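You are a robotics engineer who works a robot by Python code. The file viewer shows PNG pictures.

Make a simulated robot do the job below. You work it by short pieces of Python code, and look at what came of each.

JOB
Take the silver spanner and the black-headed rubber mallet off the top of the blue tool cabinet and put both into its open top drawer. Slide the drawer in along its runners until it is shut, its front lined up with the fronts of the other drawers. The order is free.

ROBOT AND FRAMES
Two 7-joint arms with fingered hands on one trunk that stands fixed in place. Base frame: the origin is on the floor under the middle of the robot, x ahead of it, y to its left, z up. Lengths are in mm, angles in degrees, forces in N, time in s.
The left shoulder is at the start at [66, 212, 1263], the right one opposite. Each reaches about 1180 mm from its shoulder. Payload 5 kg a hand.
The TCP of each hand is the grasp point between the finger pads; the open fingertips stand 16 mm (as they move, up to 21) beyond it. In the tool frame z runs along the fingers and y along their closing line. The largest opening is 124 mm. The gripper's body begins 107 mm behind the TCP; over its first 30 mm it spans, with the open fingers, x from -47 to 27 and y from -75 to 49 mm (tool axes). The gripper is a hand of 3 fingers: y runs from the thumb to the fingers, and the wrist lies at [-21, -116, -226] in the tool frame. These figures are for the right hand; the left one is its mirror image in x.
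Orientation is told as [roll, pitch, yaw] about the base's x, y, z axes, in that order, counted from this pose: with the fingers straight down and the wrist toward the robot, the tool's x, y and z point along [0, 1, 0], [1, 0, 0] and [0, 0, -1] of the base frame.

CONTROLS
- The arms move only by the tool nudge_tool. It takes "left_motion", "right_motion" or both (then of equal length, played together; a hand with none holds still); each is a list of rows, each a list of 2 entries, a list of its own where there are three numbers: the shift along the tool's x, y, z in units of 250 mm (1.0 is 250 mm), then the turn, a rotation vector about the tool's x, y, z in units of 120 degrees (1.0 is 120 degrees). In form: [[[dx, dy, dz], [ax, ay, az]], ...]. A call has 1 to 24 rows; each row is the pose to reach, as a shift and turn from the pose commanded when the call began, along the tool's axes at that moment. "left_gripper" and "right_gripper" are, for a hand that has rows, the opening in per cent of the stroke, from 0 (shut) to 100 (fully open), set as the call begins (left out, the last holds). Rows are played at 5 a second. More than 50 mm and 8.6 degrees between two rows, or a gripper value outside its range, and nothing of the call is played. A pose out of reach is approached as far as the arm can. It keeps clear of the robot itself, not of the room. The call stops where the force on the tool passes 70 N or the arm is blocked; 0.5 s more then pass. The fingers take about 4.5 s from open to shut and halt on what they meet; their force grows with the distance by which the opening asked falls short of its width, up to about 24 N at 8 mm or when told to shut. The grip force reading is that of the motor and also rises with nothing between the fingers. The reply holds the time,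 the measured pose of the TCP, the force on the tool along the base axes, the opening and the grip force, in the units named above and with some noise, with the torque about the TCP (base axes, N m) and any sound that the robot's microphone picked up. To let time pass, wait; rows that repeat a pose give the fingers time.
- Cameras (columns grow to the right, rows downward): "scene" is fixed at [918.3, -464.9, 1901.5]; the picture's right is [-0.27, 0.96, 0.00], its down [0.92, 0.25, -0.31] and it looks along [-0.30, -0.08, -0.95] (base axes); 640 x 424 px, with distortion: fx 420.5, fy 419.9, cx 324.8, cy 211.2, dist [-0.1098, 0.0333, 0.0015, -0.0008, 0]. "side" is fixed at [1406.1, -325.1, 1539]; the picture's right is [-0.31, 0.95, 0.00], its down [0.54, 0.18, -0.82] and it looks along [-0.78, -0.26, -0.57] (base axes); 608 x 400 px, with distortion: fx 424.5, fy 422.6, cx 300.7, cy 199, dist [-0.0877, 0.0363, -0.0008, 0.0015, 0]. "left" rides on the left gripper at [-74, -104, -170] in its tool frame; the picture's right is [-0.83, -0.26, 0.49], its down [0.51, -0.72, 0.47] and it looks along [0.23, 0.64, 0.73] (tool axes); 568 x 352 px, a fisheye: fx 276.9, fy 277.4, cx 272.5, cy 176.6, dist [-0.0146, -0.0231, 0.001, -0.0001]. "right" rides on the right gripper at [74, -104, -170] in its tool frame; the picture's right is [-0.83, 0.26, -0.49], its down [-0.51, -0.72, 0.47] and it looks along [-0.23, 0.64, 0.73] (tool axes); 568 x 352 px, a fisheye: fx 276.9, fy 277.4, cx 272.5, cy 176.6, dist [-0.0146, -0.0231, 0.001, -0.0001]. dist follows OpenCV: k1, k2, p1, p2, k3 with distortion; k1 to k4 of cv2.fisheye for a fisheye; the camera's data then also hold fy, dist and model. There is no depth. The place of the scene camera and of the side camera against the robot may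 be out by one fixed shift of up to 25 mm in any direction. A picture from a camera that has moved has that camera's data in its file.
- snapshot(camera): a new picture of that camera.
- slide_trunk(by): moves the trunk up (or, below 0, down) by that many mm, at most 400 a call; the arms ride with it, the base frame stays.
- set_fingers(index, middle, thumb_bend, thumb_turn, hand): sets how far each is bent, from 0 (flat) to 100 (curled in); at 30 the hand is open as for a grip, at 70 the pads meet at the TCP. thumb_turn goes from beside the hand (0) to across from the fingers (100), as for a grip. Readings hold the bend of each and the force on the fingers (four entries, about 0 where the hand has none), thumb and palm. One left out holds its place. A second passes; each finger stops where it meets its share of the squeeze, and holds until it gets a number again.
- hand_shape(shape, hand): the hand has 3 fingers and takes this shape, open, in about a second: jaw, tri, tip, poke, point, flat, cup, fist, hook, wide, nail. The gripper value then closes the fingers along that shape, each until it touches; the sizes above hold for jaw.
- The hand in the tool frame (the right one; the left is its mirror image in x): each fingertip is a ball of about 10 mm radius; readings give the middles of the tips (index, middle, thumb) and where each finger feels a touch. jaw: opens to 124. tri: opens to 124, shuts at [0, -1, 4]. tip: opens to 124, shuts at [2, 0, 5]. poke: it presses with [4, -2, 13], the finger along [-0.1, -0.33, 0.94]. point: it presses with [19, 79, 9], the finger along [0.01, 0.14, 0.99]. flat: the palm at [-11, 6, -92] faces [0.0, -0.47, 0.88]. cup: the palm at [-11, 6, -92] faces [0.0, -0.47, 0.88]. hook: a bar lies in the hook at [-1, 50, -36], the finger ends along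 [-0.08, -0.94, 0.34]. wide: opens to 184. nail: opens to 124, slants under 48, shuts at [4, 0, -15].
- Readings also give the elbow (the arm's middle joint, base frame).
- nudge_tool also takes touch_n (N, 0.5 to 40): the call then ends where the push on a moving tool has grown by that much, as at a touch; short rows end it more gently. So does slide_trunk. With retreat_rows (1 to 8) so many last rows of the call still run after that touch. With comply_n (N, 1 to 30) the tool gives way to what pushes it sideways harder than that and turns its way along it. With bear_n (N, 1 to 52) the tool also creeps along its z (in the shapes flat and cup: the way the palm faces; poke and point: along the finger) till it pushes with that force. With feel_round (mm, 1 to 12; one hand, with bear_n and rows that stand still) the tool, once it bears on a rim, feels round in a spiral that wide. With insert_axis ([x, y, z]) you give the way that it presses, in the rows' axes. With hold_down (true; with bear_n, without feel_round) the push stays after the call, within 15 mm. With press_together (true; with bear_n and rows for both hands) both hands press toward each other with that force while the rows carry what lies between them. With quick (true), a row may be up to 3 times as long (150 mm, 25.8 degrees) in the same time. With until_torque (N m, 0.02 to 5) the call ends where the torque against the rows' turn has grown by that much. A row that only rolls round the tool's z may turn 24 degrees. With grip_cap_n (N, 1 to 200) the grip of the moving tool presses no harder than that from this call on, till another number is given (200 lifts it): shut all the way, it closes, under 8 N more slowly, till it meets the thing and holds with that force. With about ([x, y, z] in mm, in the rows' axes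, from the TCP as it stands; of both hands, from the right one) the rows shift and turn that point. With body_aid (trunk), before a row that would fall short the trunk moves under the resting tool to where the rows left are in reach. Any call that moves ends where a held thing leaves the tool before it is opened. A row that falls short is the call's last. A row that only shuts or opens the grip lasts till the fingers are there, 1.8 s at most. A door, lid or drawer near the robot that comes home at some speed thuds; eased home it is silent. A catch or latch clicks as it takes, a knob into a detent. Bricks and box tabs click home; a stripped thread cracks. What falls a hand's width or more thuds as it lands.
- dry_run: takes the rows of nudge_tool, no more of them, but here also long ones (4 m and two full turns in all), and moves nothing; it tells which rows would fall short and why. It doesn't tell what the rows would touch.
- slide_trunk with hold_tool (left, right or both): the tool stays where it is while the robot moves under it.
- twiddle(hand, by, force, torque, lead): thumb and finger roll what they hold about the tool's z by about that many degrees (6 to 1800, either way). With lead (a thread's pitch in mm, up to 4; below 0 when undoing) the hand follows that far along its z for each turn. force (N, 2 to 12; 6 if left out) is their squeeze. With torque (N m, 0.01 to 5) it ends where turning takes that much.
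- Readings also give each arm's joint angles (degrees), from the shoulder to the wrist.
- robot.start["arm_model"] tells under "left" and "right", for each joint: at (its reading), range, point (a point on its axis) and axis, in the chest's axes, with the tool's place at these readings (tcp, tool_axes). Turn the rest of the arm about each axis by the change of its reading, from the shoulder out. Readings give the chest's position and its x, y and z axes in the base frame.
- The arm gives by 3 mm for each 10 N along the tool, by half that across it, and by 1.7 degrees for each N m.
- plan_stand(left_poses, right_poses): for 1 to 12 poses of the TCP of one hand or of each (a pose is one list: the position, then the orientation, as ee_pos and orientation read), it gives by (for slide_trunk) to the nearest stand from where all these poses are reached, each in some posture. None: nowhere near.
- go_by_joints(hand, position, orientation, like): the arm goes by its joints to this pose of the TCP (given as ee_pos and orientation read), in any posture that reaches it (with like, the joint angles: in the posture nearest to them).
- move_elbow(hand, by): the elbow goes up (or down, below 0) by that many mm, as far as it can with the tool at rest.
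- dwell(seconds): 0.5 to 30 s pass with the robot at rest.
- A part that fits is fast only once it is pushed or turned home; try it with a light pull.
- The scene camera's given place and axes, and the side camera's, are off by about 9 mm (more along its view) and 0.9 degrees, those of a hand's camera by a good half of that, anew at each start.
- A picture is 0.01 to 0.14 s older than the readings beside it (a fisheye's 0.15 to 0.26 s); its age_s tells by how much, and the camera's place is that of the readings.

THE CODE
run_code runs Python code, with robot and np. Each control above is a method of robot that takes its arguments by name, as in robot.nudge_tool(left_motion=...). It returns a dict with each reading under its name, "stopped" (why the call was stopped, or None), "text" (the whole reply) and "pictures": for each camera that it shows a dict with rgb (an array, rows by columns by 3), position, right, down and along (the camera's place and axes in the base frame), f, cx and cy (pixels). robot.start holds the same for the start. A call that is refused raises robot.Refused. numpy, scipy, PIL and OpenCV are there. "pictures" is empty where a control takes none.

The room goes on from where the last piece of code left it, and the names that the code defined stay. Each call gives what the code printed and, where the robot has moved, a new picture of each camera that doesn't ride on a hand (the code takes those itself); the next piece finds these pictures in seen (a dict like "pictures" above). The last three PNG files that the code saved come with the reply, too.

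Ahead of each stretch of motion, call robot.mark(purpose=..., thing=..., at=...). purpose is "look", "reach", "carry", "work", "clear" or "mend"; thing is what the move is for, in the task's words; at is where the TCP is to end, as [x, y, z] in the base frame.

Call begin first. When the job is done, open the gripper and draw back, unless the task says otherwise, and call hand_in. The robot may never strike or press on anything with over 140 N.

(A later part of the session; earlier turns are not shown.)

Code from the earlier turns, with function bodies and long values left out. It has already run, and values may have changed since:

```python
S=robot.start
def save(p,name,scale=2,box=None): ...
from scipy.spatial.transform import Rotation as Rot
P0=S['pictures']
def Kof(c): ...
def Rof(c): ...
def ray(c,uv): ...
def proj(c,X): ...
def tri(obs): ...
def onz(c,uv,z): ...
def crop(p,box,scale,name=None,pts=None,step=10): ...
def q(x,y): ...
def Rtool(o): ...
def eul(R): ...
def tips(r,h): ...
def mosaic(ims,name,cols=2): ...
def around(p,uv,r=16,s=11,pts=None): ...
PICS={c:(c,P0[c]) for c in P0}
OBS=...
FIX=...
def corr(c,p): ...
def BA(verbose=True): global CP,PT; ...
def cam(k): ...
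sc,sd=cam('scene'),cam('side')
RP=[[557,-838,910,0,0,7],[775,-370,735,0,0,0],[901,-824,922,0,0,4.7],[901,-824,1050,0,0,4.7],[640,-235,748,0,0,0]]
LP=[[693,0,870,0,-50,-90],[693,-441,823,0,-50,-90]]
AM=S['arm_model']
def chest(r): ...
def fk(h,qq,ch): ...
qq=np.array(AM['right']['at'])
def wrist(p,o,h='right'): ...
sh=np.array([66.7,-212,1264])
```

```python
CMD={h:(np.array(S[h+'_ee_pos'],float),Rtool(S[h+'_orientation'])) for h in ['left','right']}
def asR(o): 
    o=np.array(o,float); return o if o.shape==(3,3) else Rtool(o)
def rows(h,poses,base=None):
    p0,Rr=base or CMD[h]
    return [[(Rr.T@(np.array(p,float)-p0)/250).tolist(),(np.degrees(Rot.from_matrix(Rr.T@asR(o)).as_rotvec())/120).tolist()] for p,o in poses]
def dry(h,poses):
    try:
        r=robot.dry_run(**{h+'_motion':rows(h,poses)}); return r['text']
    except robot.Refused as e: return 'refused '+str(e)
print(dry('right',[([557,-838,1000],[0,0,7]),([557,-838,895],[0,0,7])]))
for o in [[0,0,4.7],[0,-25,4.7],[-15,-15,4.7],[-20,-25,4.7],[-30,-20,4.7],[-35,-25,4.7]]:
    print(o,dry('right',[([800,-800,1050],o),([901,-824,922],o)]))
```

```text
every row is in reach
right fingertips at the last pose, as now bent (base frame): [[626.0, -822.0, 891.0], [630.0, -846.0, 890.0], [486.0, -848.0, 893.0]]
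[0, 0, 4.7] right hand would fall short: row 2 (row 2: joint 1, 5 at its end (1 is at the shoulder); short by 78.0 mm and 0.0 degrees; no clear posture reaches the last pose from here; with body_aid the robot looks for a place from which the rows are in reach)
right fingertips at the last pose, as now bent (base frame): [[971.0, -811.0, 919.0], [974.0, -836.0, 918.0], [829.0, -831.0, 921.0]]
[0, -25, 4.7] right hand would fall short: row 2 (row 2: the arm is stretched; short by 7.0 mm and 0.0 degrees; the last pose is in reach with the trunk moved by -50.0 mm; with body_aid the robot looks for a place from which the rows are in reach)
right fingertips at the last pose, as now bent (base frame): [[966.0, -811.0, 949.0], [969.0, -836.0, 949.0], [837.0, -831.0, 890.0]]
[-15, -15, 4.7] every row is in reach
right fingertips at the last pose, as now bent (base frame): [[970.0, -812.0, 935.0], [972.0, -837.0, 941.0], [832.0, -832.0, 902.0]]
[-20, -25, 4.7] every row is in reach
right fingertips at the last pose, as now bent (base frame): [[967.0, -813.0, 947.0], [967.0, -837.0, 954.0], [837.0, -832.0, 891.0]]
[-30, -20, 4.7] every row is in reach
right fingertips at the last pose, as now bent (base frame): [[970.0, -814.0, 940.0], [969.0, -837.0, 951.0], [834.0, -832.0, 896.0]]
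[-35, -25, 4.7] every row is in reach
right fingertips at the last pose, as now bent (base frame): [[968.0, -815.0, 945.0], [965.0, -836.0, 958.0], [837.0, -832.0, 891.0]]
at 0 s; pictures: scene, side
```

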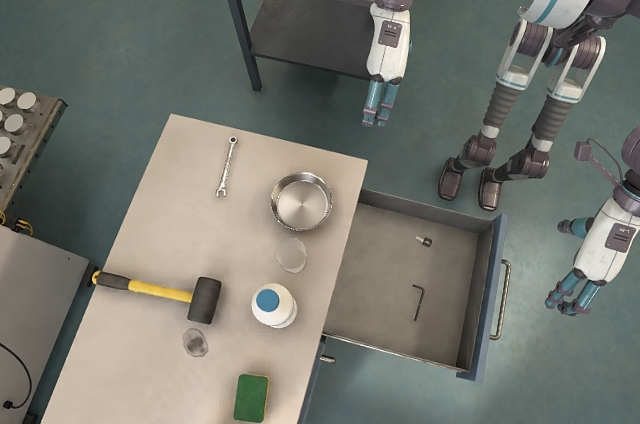

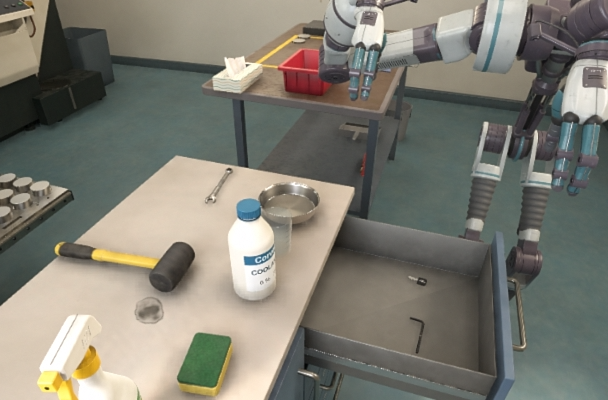

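```python
from scipy.interpolate import PchipInterpolator
from scipy.spatial.transform import Slerp
LAST=S
def upd(r):
    global LAST
    LAST=r
    for h in ['left','right']:
        if h+'_ee_pos' in r: CMD[h]=(np.array(r[h+'_ee_pos'],float),Rtool(r[h+'_orientation']))
    return r
def show(r,h):
    print('t',r.get('clock'),'stopped:',r['stopped'])
    for l in r['text'].split('\n'):
        if not l.startswith('left' if h=='right' else 'right') and not l.startswith('clock'): print(' ',l)
def path(h,wps,n,ease=.25):
    P=[CMD[h][0]]+[np.array(p,float) for p,o in wps]; Rs=Rot.from_matrix([CMD[h][1]]+[asR(o) for p,o in wps])
    d=[max(np.linalg.norm(P[i+1]-P[i])/50,np.degrees((Rs[i].inv()*Rs[i+1]).magnitude())/8.6,1e-3) for i in range(len(P)-1)]
    s=np.r_[0,np.cumsum(d)]; f=PchipInterpolator(s,np.array(P)); sl=Slerp(s,Rs)
    t=(np.arange(n)+.5)/n; v=np.minimum(1,np.minimum(t,1-t)/ease) if ease else np.ones(n)
    u=np.minimum(np.cumsum(v)/v.sum()*s[-1],s[-1])
    out=[(f(x),sl(x).as_matrix()) for x in u]
    pp=[CMD[h]]+out
    print('max step %.1f mm %.1f deg'%(max(np.linalg.norm(a[0]-b[0]) for a,b in zip(pp,pp[1:])),max(np.degrees(Rot.from_matrix(a[1].T@b[1]).magnitude()) for a,b in zip(pp,pp[1:]))))
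    return out
def go(h,poses,grip=None,**kw):
    a={h+'_motion':rows(h,poses)}
    if grip is not None: a[h+'_gripper']=grip
    r=upd(robot.nudge_tool(**a,**kw)); show(r,h); return r
OL=[0,-55,-90]
print(dry('left',path('left',[([693,20,880],OL)],18)))
print(dry('left',[([693,20,880],OL),([693,-62,823],OL),([693,-250,823],OL),([693,-445,823],OL),([693,-340,900],OL)]))
OM=[-15,-15,4.7]; OM2=[-15,-15,-75]
seq=[([558,-837,960],[0,0,-83]),([558,-837,895],[0,0,-83]),([558,-837,1000],[0,0,-83]),([645,-262,960],[0,0,-5]),([645,-262,718],[0,0,-5]),([645,-300,1050],[0,0,0]),([700,-750,1070],OM),([901,-824,980],OM),([901,-824,918],OM)]
print(dry('right',seq))
seq=[([700,-750,1070],OM),([901,-824,918],OM),([880,-824,1050],OM),([700,-720,1080],[-15,-15,-20]),([700,-500,1080],[-15,-15,-55]),([762,-378,980],OM2),([762,-378,740],OM2)]
print(dry('right',seq))
```

```text
max step 23.6 mm 7.5 deg
every row is in reach
left fingertips at the last pose, as now bent (base frame): [[684.0, -25.0, 938.0], [709.0, -25.0, 937.0], [693.0, 59.0, 822.0]]
every row is in reach
left fingertips at the last pose, as now bent (base frame): [[684.0, -385.0, 958.0], [709.0, -385.0, 957.0], [693.0, -301.0, 842.0]]
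every row is in reach
right fingertips at the last pose, as now bent (base frame): [[970.0, -812.0, 931.0], [972.0, -837.0, 937.0], [832.0, -832.0, 898.0]]
every row is in reach
right fingertips at the last pose, as now bent (base frame): [[788.0, -445.0, 753.0], [765.0, -451.0, 759.0], [745.0, -313.0, 720.0]]
at 0 s; pictures: scene, side
```

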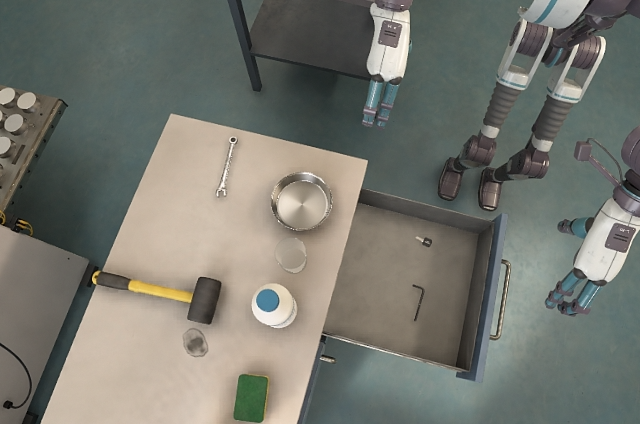

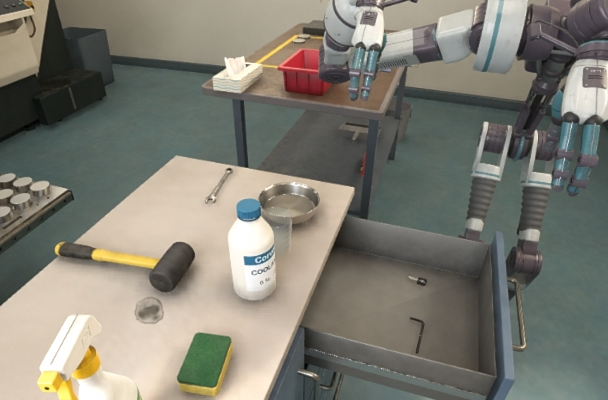

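```python
robot.mark(purpose='reach',thing='top drawer',at=[693,20,880])
r=go('left',path('left',[([693,20,880],OL)],17),grip=36)
robot.mark(purpose='reach',thing='silver spanner',at=[556,-838,900])
r=upd(robot.hand_shape(shape='nail',hand='right'))
r=go('right',path('right',[([535,-790,1020],[0,0,-68]),([556,-838,935],[0,0,-83])],19),grip=23)
pr1=robot.snapshot(camera='right')['pictures']['right']; pl1=robot.snapshot(camera='left')['pictures']['left']
R1=r
save(pr1,'right.png',2.5); save(pl1,'left.png',2.5)
```

```text
max step 25.1 mm 8.0 deg
t 4.2 stopped: None
  left_ee_pos: [694.4, 18.8, 881.5]
  left_orientation: [0.1, -55.2, -90.0]
  left_force: [0.6, -0.1, 0.2]
  left_ft_torque: [0.04, 0.03, 0.02]
  left_grip_width: 44.7
  left_finger_force: 0.1
  left_shape: jaw
  left_bend: [56.0, 56.0, 56.0, 100.0]
  left_finger forces: [0.0, 0.1, 0.0, 0.0, 0.0, 0.1]
  left_fingertips: [[-8.7, 32.2, 5.3], [14.7, 31.3, 4.0], [-0.2, -33.0, 3.1]]
  left_joint angles: [57.9, 33.5, -40.7, 82.7, 136.7, -61.9, -89.9]
  left_elbow: [314.8, 454.3, 934.1]
  left joints allow a turn about the tool's z of: [110.0, -110.0]
  trunk travel left (down, up): [-456.0, 108.0]
  chest position: [48.6, -0.7, 1272.4]
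  chest axes: [[0.9057, 0.0001, -0.4239], [0.0, 1.0, 0.0001], [0.4239, 0.0, 0.9057]]
max step 33.5 mm 6.0 deg
t 9.7 stopped: None
  right_ee_pos: [557.7, -838.0, 934.8]
  right_orientation: [0.3, 0.1, -83.2]
  right_force: [-0.3, 0.4, 0.7]
  right_ft_torque: [-0.01, -0.01, 0.01]
  right_grip_width: 27.8
  right_finger_force: 0.0
  right_shape: nail
  right_bend: [71.0, 93.0, 50.0, 100.0]
  right_finger forces: [0.0, 0.0, 0.1, 0.0, 0.0, 0.0]
  right_fingertips: [[4.5, 24.2, -14.7], [-12.4, -3.9, -56.0], [3.5, -25.6, -16.1]]
  right_joint angles: [4.1, 83.7, 14.9, 91.3, 46.7, -80.6, 88.1]
  right_elbow: [83.1, -686.8, 1209.9]
  right joints allow a turn about the tool's z of: [130.0, -180.0]
  trunk travel left (down, up): [-456.0, 108.0]
  chest position: [48.2, -0.7, 1272.8]
  chest axes: [[0.9061, 0.0001, -0.4231], [0.0, 1.0, 0.0001], [0.4231, -0.0001, 0.9061]]
at 10 s; pictures: scene, side, right.png, left.png
```

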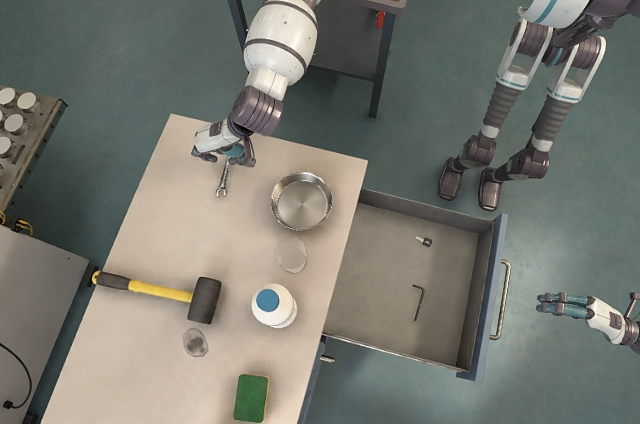

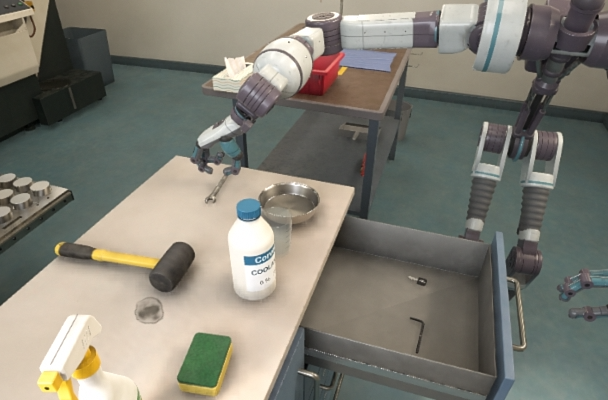

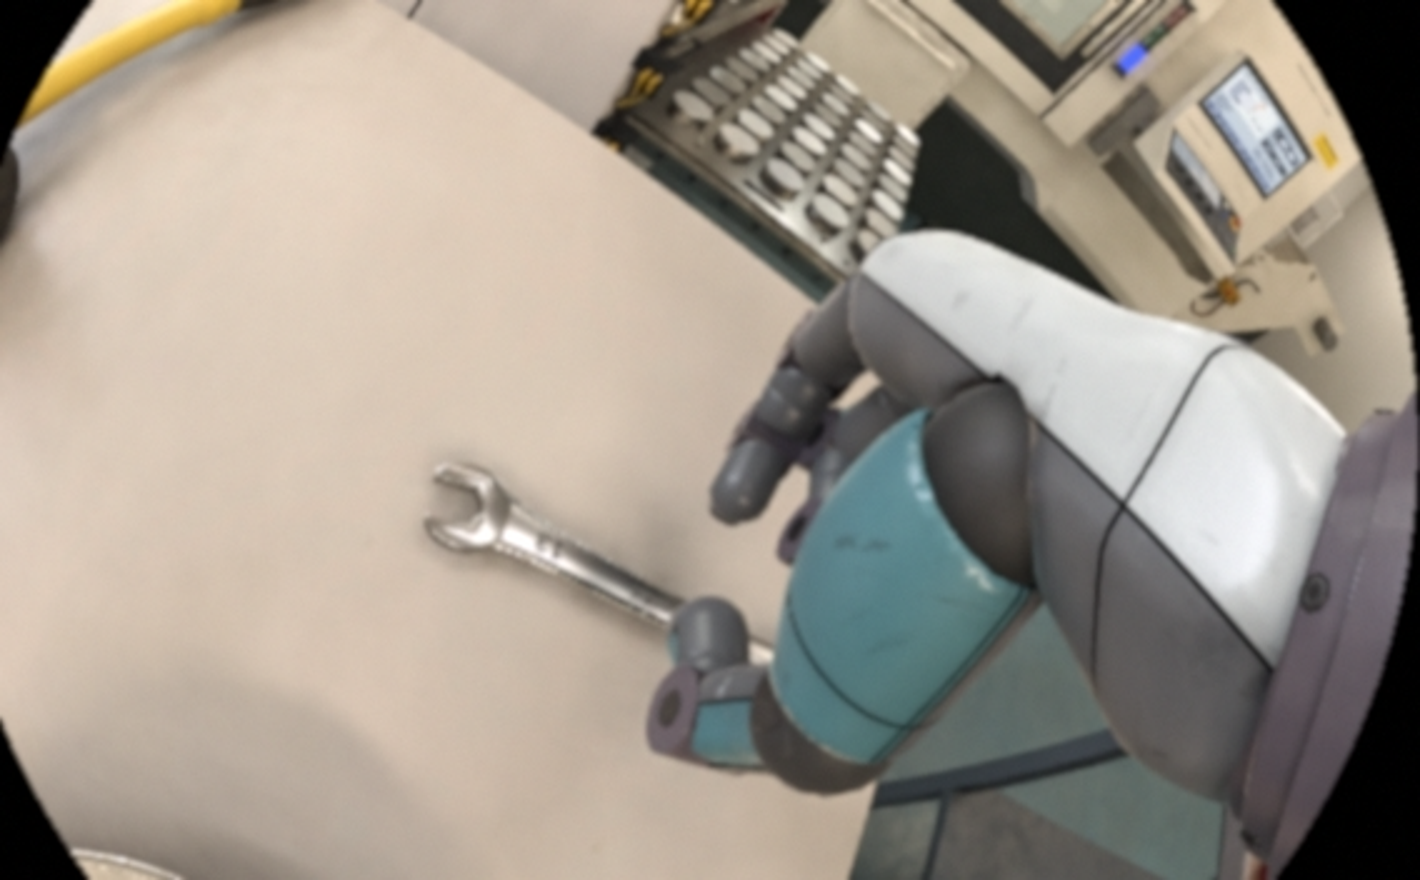

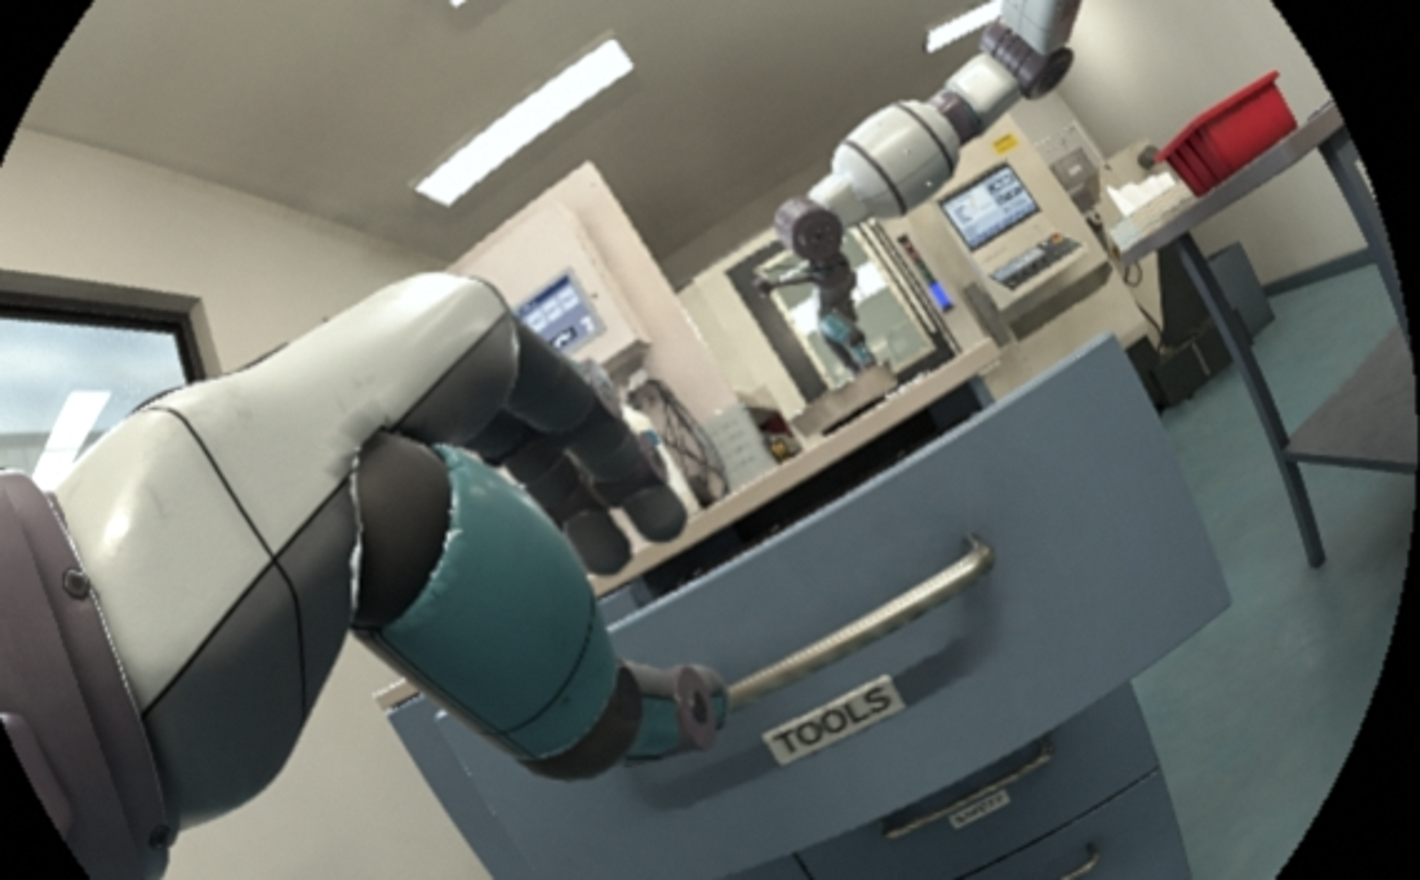

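```python
PICS['r1']=('right',pr1); PICS['l1']=('left',pl1); PICS['sc1']=('scene',seen['scene']); PICS['sd1']=('side',seen['side'])
T1=np.r_[tips(R1,'left'),tips(R1,'right')]
line=[PT['ring']+(PT['jaw']-PT['ring'])*t for t in np.linspace(0,1,8)]
crop(pr1,(160,170,325,290),9,'a.png',pts=proj(cam('r1'),np.r_[line,T1[3:]]))
mosaic([around(pl1,proj(cam('l1'),PT[k])[0]) for k in ['fno','ffo','hnear','topB','topC']]+[around(pl1,proj(cam('l1'),t)[0]) for t in T1[:3]]+[around(seen['scene'],proj(cam('sc1'),T1[0])[0],pts=proj(cam('sc1'),T1)),around(seen['side'],proj(cam('sd1'),T1[0])[0],pts=proj(cam('sd1'),T1)),around(seen['side'],proj(cam('sd1'),T1[2])[0],pts=proj(cam('sd1'),T1)),around(seen['side'],proj(cam('sd1'),(T1[3]+T1[5])/2)[0],pts=proj(cam('sd1'),T1))],'b.png',4)
```

```text
at 10 s; pictures: a.png, b.png
```

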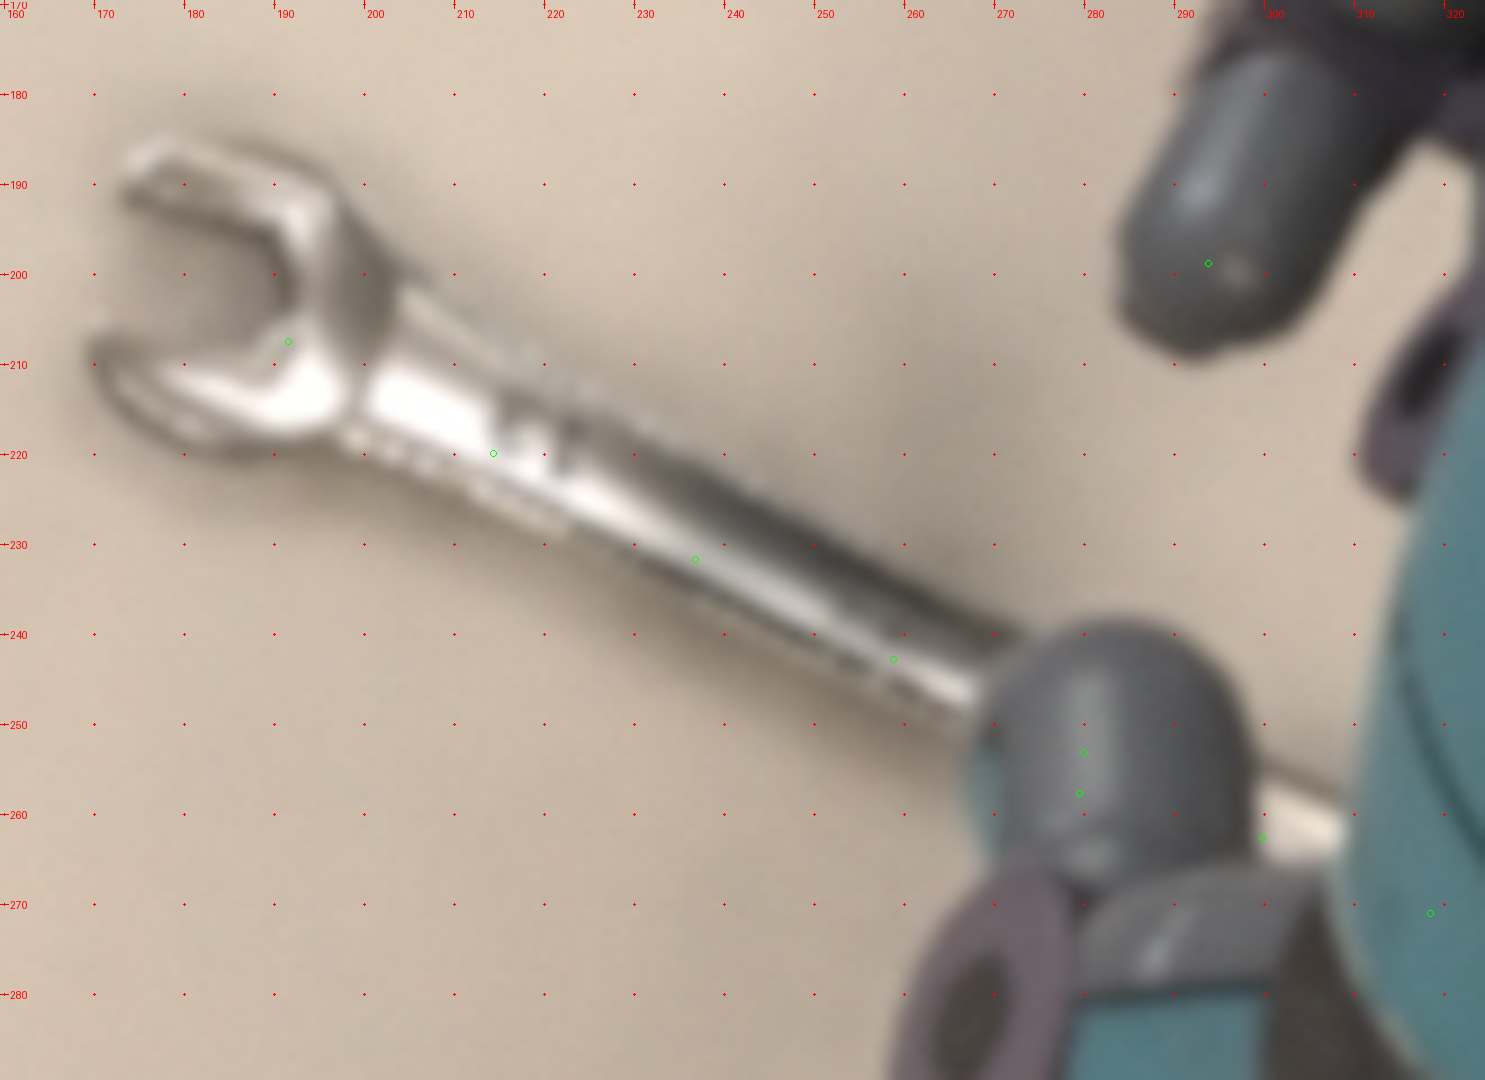

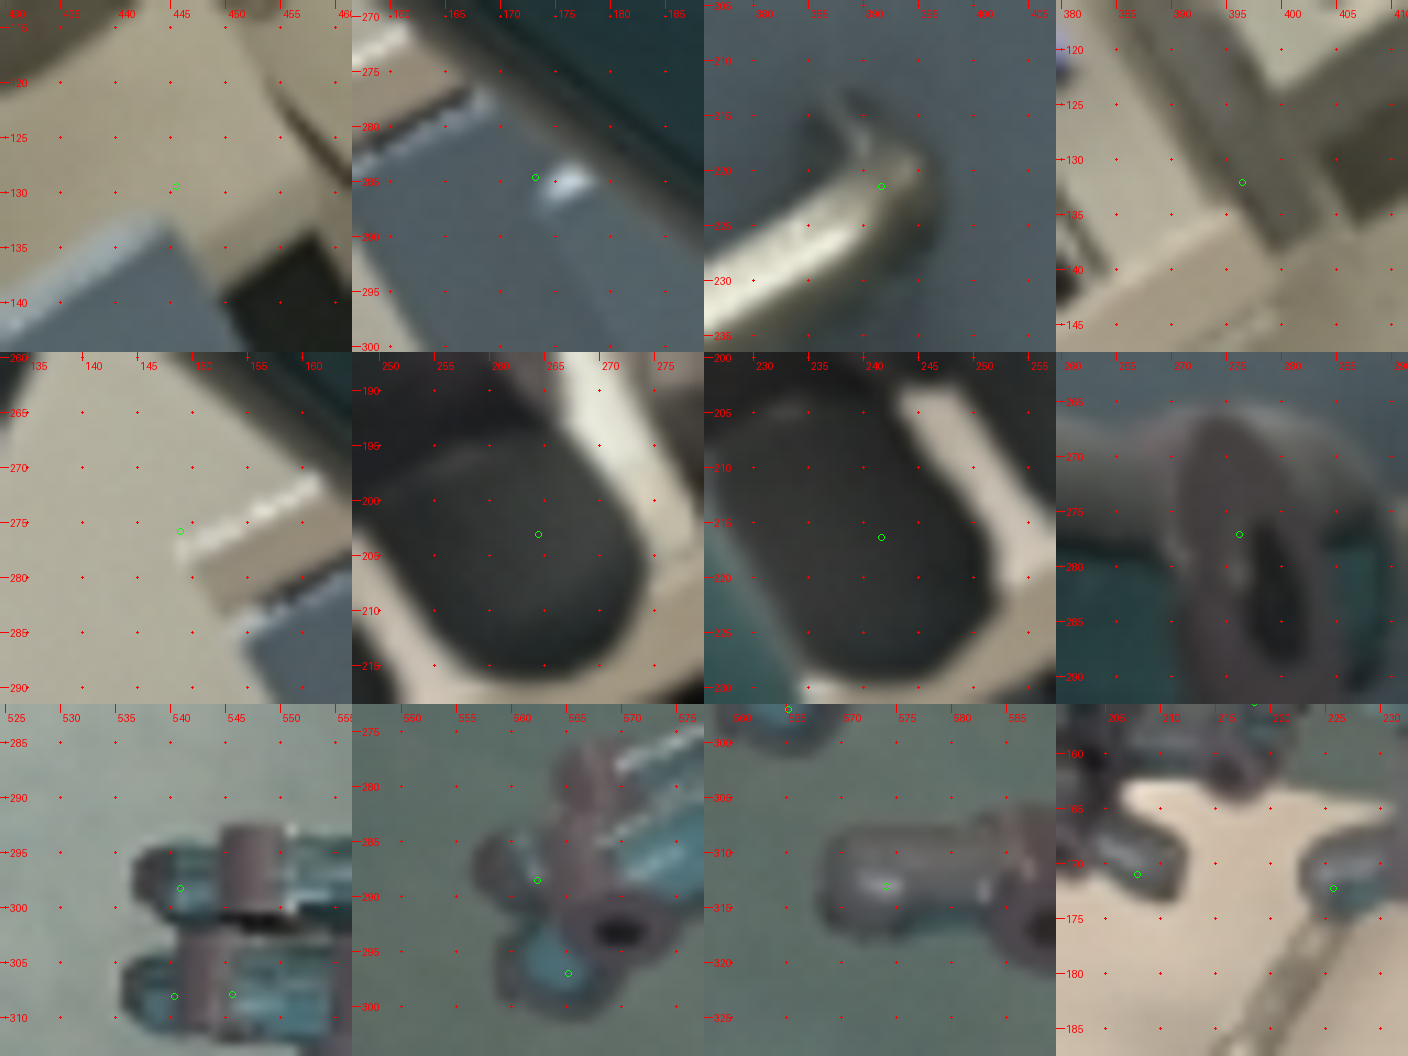

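```python
OBS['jaw']['r1']=(192.3,203.8)
OBS['fno']['l1']=(445,132.5); OBS['ffo']['l1']=(173.6,285.5); OBS['topB']['l1']=(395.6,134.6); OBS['topC']['l1']=(148.6,278)
FIX+=[('l1',T1[0],(263.7,206),1),('l1',T1[1],(241.7,219.5),1),('sc1',T1[0],(540.3,298),.8),('sc1',T1[1],(539.5,308),.8),
('sd1',T1[0],(561,287.8),.8),('sd1',T1[1],(563.7,296.5),.8),('sd1',T1[2],(573,312.7),.8),('sd1',T1[3],(208.3,170),1),('sd1',T1[5],(226.3,171),1),
('r1',T1[3],(295,197),1.2),('r1',T1[5],(282,254),2)]
BA()
c=cam('r1')
for a,b in [((210,204.5),(203,220.5)),((240,222),(233,234.5)),((268,238.5),(262,248.5))]:
    A,B=onz(c,a,906),onz(c,b,905); print(A.round(1),B.round(1),((A+B)/2).round(1),np.linalg.norm(A-B))
print(T1[3],T1[5])
```

```text
cost 37.478644618614624 238 96 {'scene': [-2.11, 0.91, 2.25, -0.22, -0.42, 0.36], 'side': [-1.75, 7.05, 4.35, -0.2, 0.04, -0.22], 'left': [3.24, -4.86, -3.47, 0.23, 0.21, 0.26], 'right': [-2.15, -0.68, 4.02, -0.34, -0.14, 0.5]}
topA [  443.  -1049.7   900.5] [1.9 2.1 1.4] [[-0.2, -0.1], [-0.2, 0.2], [-0.6, 0.1]]
topB [ 444.8 -489.3  900.4] [1.1 1.  1.3] [[0.2, 0.4], [0.4, 0.2], [1.0, -0.2], [1.1, -0.6]]
topC [1351.3 -489.   900.4] [3.8 2.3 1.5] [[-0.5, -0.3], [-0.2, 0.4], [0.1, -0.4]]
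ring [ 481.9 -847.8  908.4] [1.6 1.7 2. ] [[0.2, 0.5], [-0.1, -0.2], [0.2, 0.3]]
jaw [ 625.1 -831.9  905.7] [0.7 1.4 2.4] [[-0.3, -0.0], [-0.2, -0.2], [-0.1, 0.2]]
key [ 568.6 -269.3  729.1] [1.2 0.9 2.1] [[0.3, 0.2], [0.1, -0.2], [0.4, 0.3], [-0.1, 0.0]]
keytip [ 561.5 -305.3  728.6] [1.2 0.9 2.1] [[-0.2, -0.1], [-0.1, 0.1], [-0.1, -0.3], [0.1, 0.2]]
hexend [ 794.4 -258.4  727.9] [1.1 1.  1.6] [[0.1, 0.2], [-0.1, -0.1], [0.6, 0.2], [-0.3, 0.4]]
hexshort [ 699.4 -284.9  727.9] [1.1 0.9 1.6] [[0.0, -0.1], [-0.0, -0.1], [-0.0, 0.1], [-0.2, -0.2]]
pan [ 609.5 -618.4  913.2] [1.4 1.3 2.4] [[0.3, 0.2], [0.2, 0.2]]
ffo [ 908.7 -101.5  870. ] [0.9 0.9 0.8] [[-0.9, -0.1], [0.2, 0.1], [-0.2, 0.4], [0.3, 0.4], [-0.4, 0.4]]
ffi [ 909.6 -117.5  870. ] [1.  0.9 0.9] [[-0.2, 0.1], [0.2, -0.0], [-0.0, -0.0], [0.1, 0.1]]
fno [ 481.6 -100.9  869.5] [0.9 1.  0.7] [[-0.2, 0.0], [-0.1, 0.3], [0.0, -0.2], [-0.1, -0.5]]
fni [ 481.1 -116.8  869.8] [1.2 1.1 1. ] [[-0.2, -0.3], [-0.2, -0.1], [-0.2, -0.5]]
wallfar [ 889.4 -124.8  839.9] [1.  1.  1.3] [[0.1, -0.0], [-0.5, 0.2], [-0.7, -0.5], [0.1, -0.0]]
wallnear [ 500.5 -124.4  839.8] [1.2 1.2 1.3] [[0.5, -0.4], [-0.1, 0.1], [0.4, -0.1]]
floorfar [ 886.2 -125.3  727.8] [2.6 1.6 3.6] [[-0.0, 0.2], [-0.1, -0.1]]
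floornear [ 504.7 -126.7  727.8] [2.8 1.6 3.6] [[0.4, 0.1], [-0.3, -0.1]]
hfar [790.8 -64.3 822.6] [1.  1.  1.4] [[-0.4, 0.5], [-0.3, 0.1], [-0.4, 0.3], [-0.3, 0.4]]
hnear [598.6 -64.6 822.2] [1.1 0.9 1.4] [[-0.3, -0.2], [-0.3, -0.3], [-0.3, 0.1], [-0.1, -0.7]]
mgrip [ 912.4 -961.2  923.4] [1.9 2.6 3.4] [[-0.2, 0.0], [0.1, 0.0]]
mend [  922.5 -1061.5   917. ] [2.  3.1 3.6] [[-0.1, 0.0], [0.1, 0.0]]
cap [ 867.8 -600.3 1102. ] [1.6 1.4 2.3] [[-0.0, 0.0], [0.0, 0.0]]
[('left', [1.0, 1.1]), ('left', [0.3, 2.0]), ('left', [-2.0, -0.4]), ('right', [-0.3, -1.2]), ('right', [0.1, -0.3]), ('right', [1.7, -1.5]), ('scene', [-0.6, -0.3]), ('scene', [-0.1, -0.4]), ('scene', [0.1, 1.1]), ('scene', [0.8, -0.8]), ('scene', [0.8, -0.4]), ('side', [-1.0, 0.5]), ('side', [0.3, -0.2]), ('side', [0.5, 0.1]), ('side', [-0.1, -0.6]), ('l1', [0.8, -1.3]), ('l1', [0.1, -1.7]), ('sc1', [0.5, -0.3]), ('sc1', [0.8, -0.5]), ('sd1', [0.9, 0.1]), ('sd1', [1.0, -0.2]), ('sd1', [0.5, -0.4]), ('sd1', [0.4, 0.5]), ('sd1', [0.1, 0.8]), ('r1', [-0.6, 0.8]), ('r1', [-1.6, 2.5])]
[ 613.1 -840.7  906. ] [ 610.7 -825.7  905. ] [ 611.9 -833.2  905.5] 15.233606145849507
[ 584.6 -843.2  906. ] [ 584.5 -830.5  905. ] [ 584.5 -836.9  905.5] 12.826348938042926
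[ 556.8 -845.   906. ] [ 557.5 -834.3  905. ] [ 557.1 -839.7  905.5] 10.778573069592222
[ 564.96027061 -861.53154787  949.48110096] [ 558.06381952 -812.20362834  950.96276104]
at 10 s; pictures: none, as the robot has not moved
```

```python
robot.mark(purpose='reach',thing='silver spanner',at=[557,-840,896])
OS=[0,0,-83.2]
r=go('right',path('right',[([557,-840.3,901],OS)],4),grip=19)
Z=[[[0,0,0],[0,0,0]]]
r=upd(robot.nudge_tool(right_motion=Z*4,bear_n=3)); show(r,'right')
p=robot.snapshot(camera='right')['pictures']['right']; crop(p,(150,130,370,300),6,'a.png')
```

```text
max step 11.3 mm 0.1 deg
t 10.9 stopped: None
  right_ee_pos: [556.9, -842.2, 901.5]
  right_orientation: [-0.2, -0.2, -83.0]
  right_force: [0.3, -0.4, 0.3]
  right_ft_torque: [-0.03, 0.02, 0.01]
  right_grip_width: 23.5
  right_finger_force: 0.0
  right_shape: nail
  right_bend: [72.0, 93.0, 50.0, 100.0]
  right_finger forces: [0.1, 0.1, 0.0, 0.0, 0.0, 0.0]
  right_fingertips: [[5.3, 22.4, -14.1], [-12.6, -3.8, -57.3], [2.8, -22.8, -17.1]]
  right_joint angles: [1.6, 88.8, 8.1, 89.9, 50.2, -73.7, 93.7]
  right_elbow: [97.0, -687.1, 1242.3]
  right joints allow a turn about the tool's z of: [130.0, -180.0]
  trunk travel left (down, up): [-456.0, 108.0]
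  chest position: [48.7, -0.5, 1272.3]
  chest axes: [[0.9057, 0.0, -0.4239], [0.0, 1.0, -0.0001], [0.4239, 0.0001, 0.9057]]
t 12.0 stopped: None
  right_ee_pos: [555.2, -840.8, 897.3]
  right_orientation: [-0.2, -0.1, -83.0]
  right_force: [0.5, 0.1, -0.1]
  right_mean force: [-0.35, -0.02, -0.29]
  right_ft_torque: [-0.03, 0.02, 0.01]
  right_grip_width: 23.5
  right_finger_force: 0.0
  right_shape: nail
  right_bend: [72.0, 93.0, 50.0, 100.0]
  right_finger forces: [0.0, 0.0, 0.1, 0.1, 0.0, 0.0]
  right_fingertips: [[5.3, 22.4, -14.1], [-12.6, -3.8, -57.3], [2.8, -22.8, -17.1]]
  right_joint angles: [1.1, 89.7, 7.1, 89.8, 50.9, -72.6, 94.6]
  right_elbow: [101.7, -689.7, 1249.8]
  right joints allow a turn about the tool's z of: [130.0, -180.0]
  trunk travel left (down, up): [-456.0, 108.0]
  chest position: [48.6, -0.5, 1272.3]
  chest axes: [[0.9057, 0.0, -0.4239], [0.0, 1.0, -0.0001], [0.4239, 0.0, 0.9057]]
at 12 s; pictures: scene, side, a.png
```

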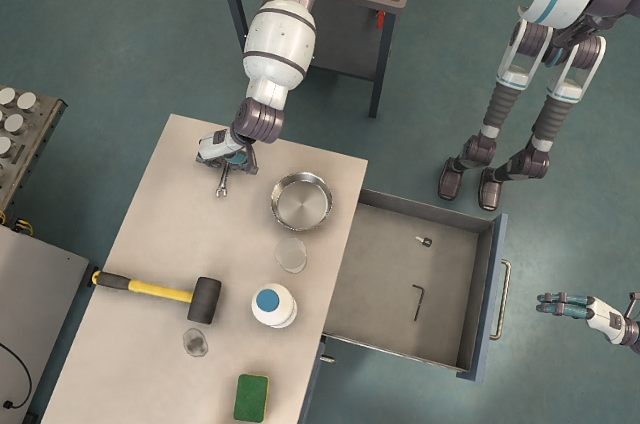

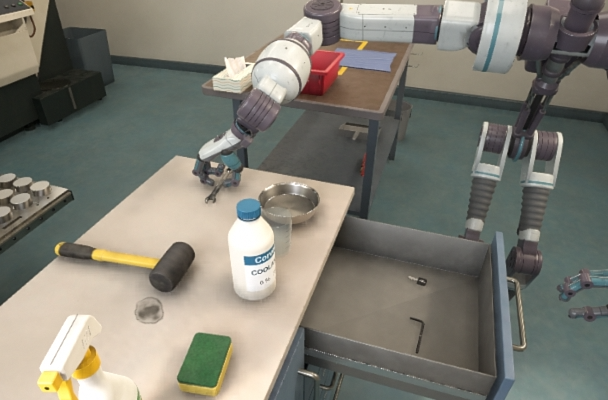

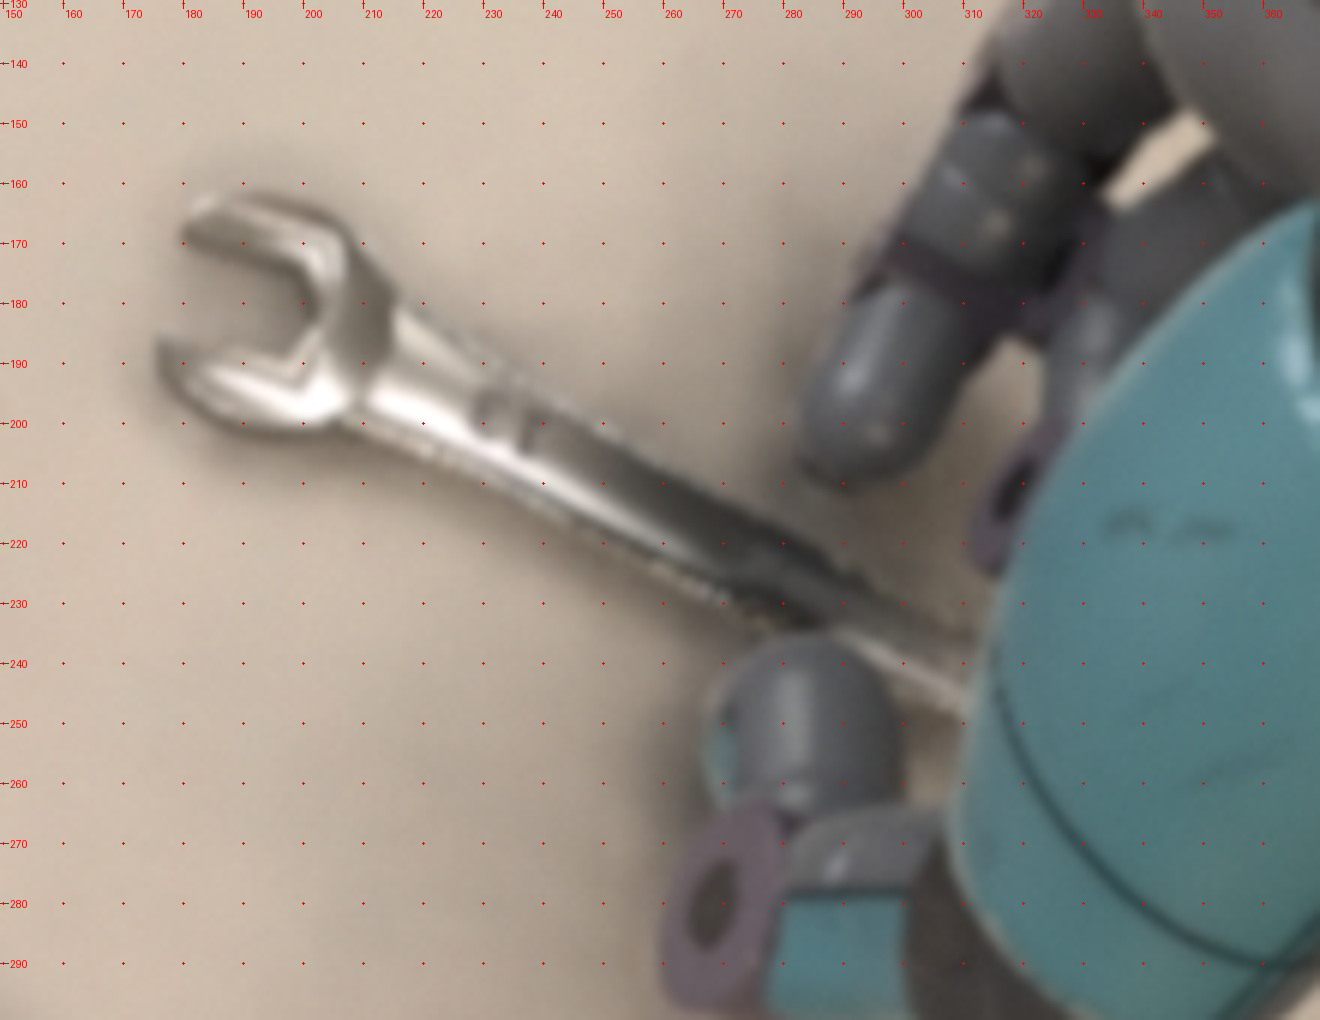

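```python
r=upd(robot.nudge_tool(right_motion=Z*6,bear_n=3)); show(r,'right')
if r['right_force'][2]>1.8:
    r=upd(robot.nudge_tool(right_motion=Z*8,bear_n=3,right_gripper=0,grip_cap_n=8)); show(r,'right')
p=robot.snapshot(camera='right')['pictures']['right']; crop(p,(150,130,370,300),6,'a.png')
```

```text
t 13.5 stopped: None
  right_ee_pos: [555.7, -840.9, 896.3]
  right_orientation: [-0.1, -0.2, -83.3]
  right_force: [0.6, -0.3, 2.7]
  right_mean force: [-0.49, -0.56, 2.15]
  right_ft_torque: [-0.04, -0.08, -0.02]
  right_grip_width: 24.2
  right_finger_force: 0.0
  right_shape: nail
  right_bend: [72.0, 93.0, 50.0, 100.0]
  right_finger forces: [3.1, 0.0, 0.1, 0.2, 0.0, 0.0]
  right_fingertips: [[4.4, 22.1, -14.8], [-12.6, -3.8, -57.3], [2.8, -22.8, -17.1]]
  right_touch: [[11.1, 15.6, -5.3], -, -]
  right_joint angles: [0.8, 90.3, 6.5, 89.7, 51.2, -71.7, 95.4]
  right_elbow: [97.7, -689.7, 1254.9]
  right joints allow a turn about the tool's z of: [130.0, -180.0]
  trunk travel left (down, up): [-456.0, 108.0]
  chest position: [48.5, -0.1, 1272.3]
  chest axes: [[0.9057, -0.0001, -0.4239], [0.0, 1.0, -0.0004], [0.4239, 0.0003, 0.9057]]
t 16.2 stopped: None
  right_ee_pos: [555.5, -840.7, 896.7]
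  right_orientation: [-0.2, -0.1, -83.3]
  right_force: [-1.2, -0.4, 2.5]
  right_mean force: [-0.23, -0.65, 3.1]
  right_ft_torque: [0.0, -0.06, -0.03]
  right_grip_width: 5.9
  right_finger_force: 5.0
  right_shape: nail
  right_bend: [74.0, 97.0, 50.0, 100.0]
  right_finger forces: [4.9, 0.0, 0.1, 0.0, 4.9, 0.0]
  right_fingertips: [[6.1, 12.1, -14.1], [-13.1, -4.3, -65.2], [3.4, -16.1, -16.7]]
  right_touch: [[6.8, 4.7, -8.6], -, [2.1, -7.9, -9.2]]
  right_joint angles: [0.8, 90.4, 6.4, 89.7, 51.4, -71.8, 95.4]
  right_elbow: [101.6, -690.5, 1256.9]
  right joints allow a turn about the tool's z of: [130.0, -180.0]
  trunk travel left (down, up): [-456.0, 108.0]
  chest position: [48.3, -0.3, 1272.3]
  chest axes: [[0.9058, -0.0001, -0.4237], [0.0, 1.0, -0.0002], [0.4237, 0.0002, 0.9058]]
at 16 s; pictures: scene, side, a.png
```

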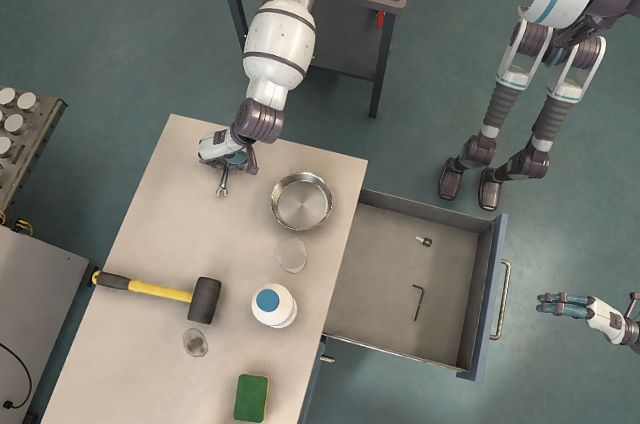

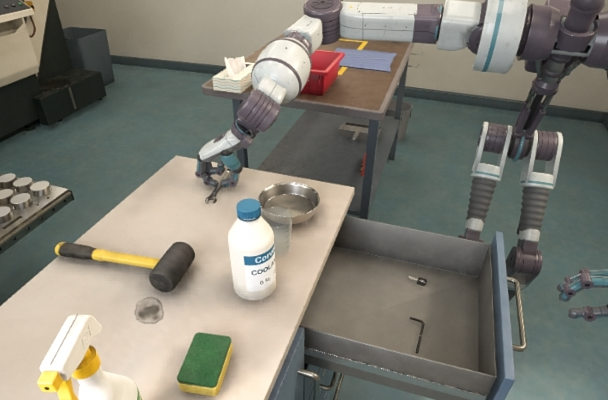

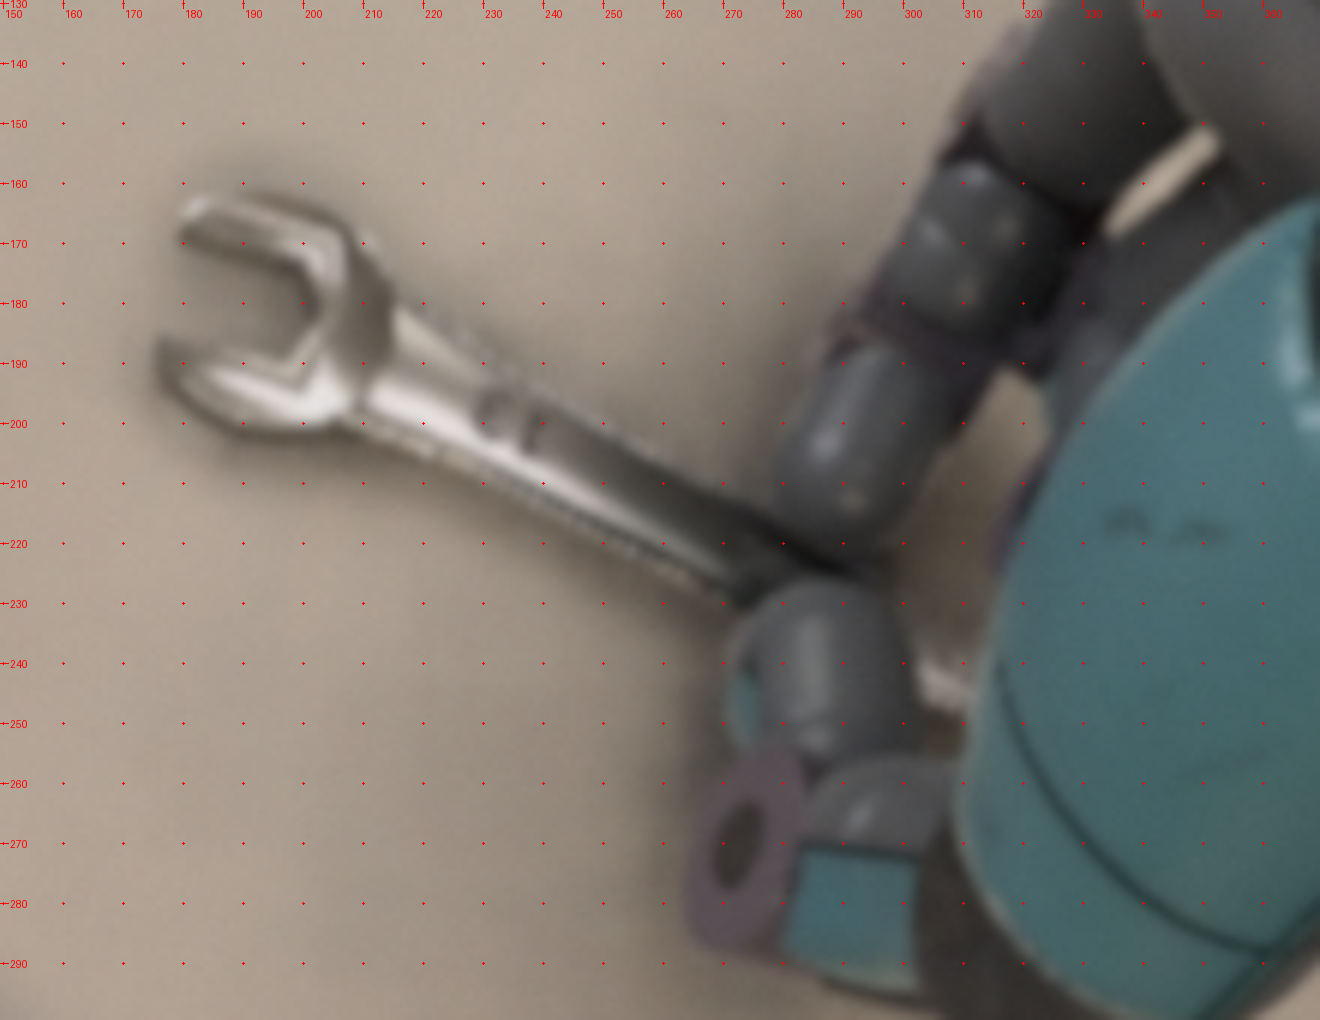

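```python
robot.mark(purpose='carry',thing='silver spanner',at=[645,-262,724])
r=upd(robot.nudge_tool(right_motion=[[[0,0,-d/250],[0,0,0]] for d in (6,14,22,30)])); show(r,'right')
p=robot.snapshot(camera='right')['pictures']['right']; crop(p,(150,130,370,300),6,'a.png')
p2=robot.snapshot(camera='side')['pictures']['side']; p3=robot.snapshot(camera='scene')['pictures']['scene']
mosaic([crop(p2,(175,130,260,215),8),crop(p3,(175,115,265,210),8)],'b.png')
```

```text
t 17.4 stopped: None
  right_ee_pos: [555.6, -842.4, 921.5]
  right_orientation: [-0.2, -0.1, -83.1]
  right_force: [0.3, -0.4, -0.6]
  right_ft_torque: [0.02, -0.01, -0.02]
  right_grip_width: 4.8
  right_finger_force: 4.7
  right_shape: nail
  right_bend: [74.0, 97.0, 50.0, 100.0]
  right_finger forces: [5.0, 0.1, 0.0, 0.0, 7.0, 0.0]
  right_fingertips: [[6.1, 12.1, -14.1], [-13.1, -4.3, -65.2], [3.0, -16.7, -15.4]]
  right_touch: [[3.4, 5.1, -6.4], -, [3.1, -9.0, -7.3]]
  right_joint angles: [2.9, 85.3, 13.0, 90.5, 47.9, -78.4, 89.5]
  right_elbow: [88.3, -687.8, 1220.4]
  right joints allow a turn about the tool's z of: [130.0, -180.0]
  trunk travel left (down, up): [-456.0, 108.0]
  chest position: [48.4, -0.8, 1272.4]
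  chest axes: [[0.9058, 0.0, -0.4237], [0.0001, 1.0, 0.0002], [0.4237, -0.0002, 0.9058]]
at 17 s; pictures: scene, side, a.png, b.png
```

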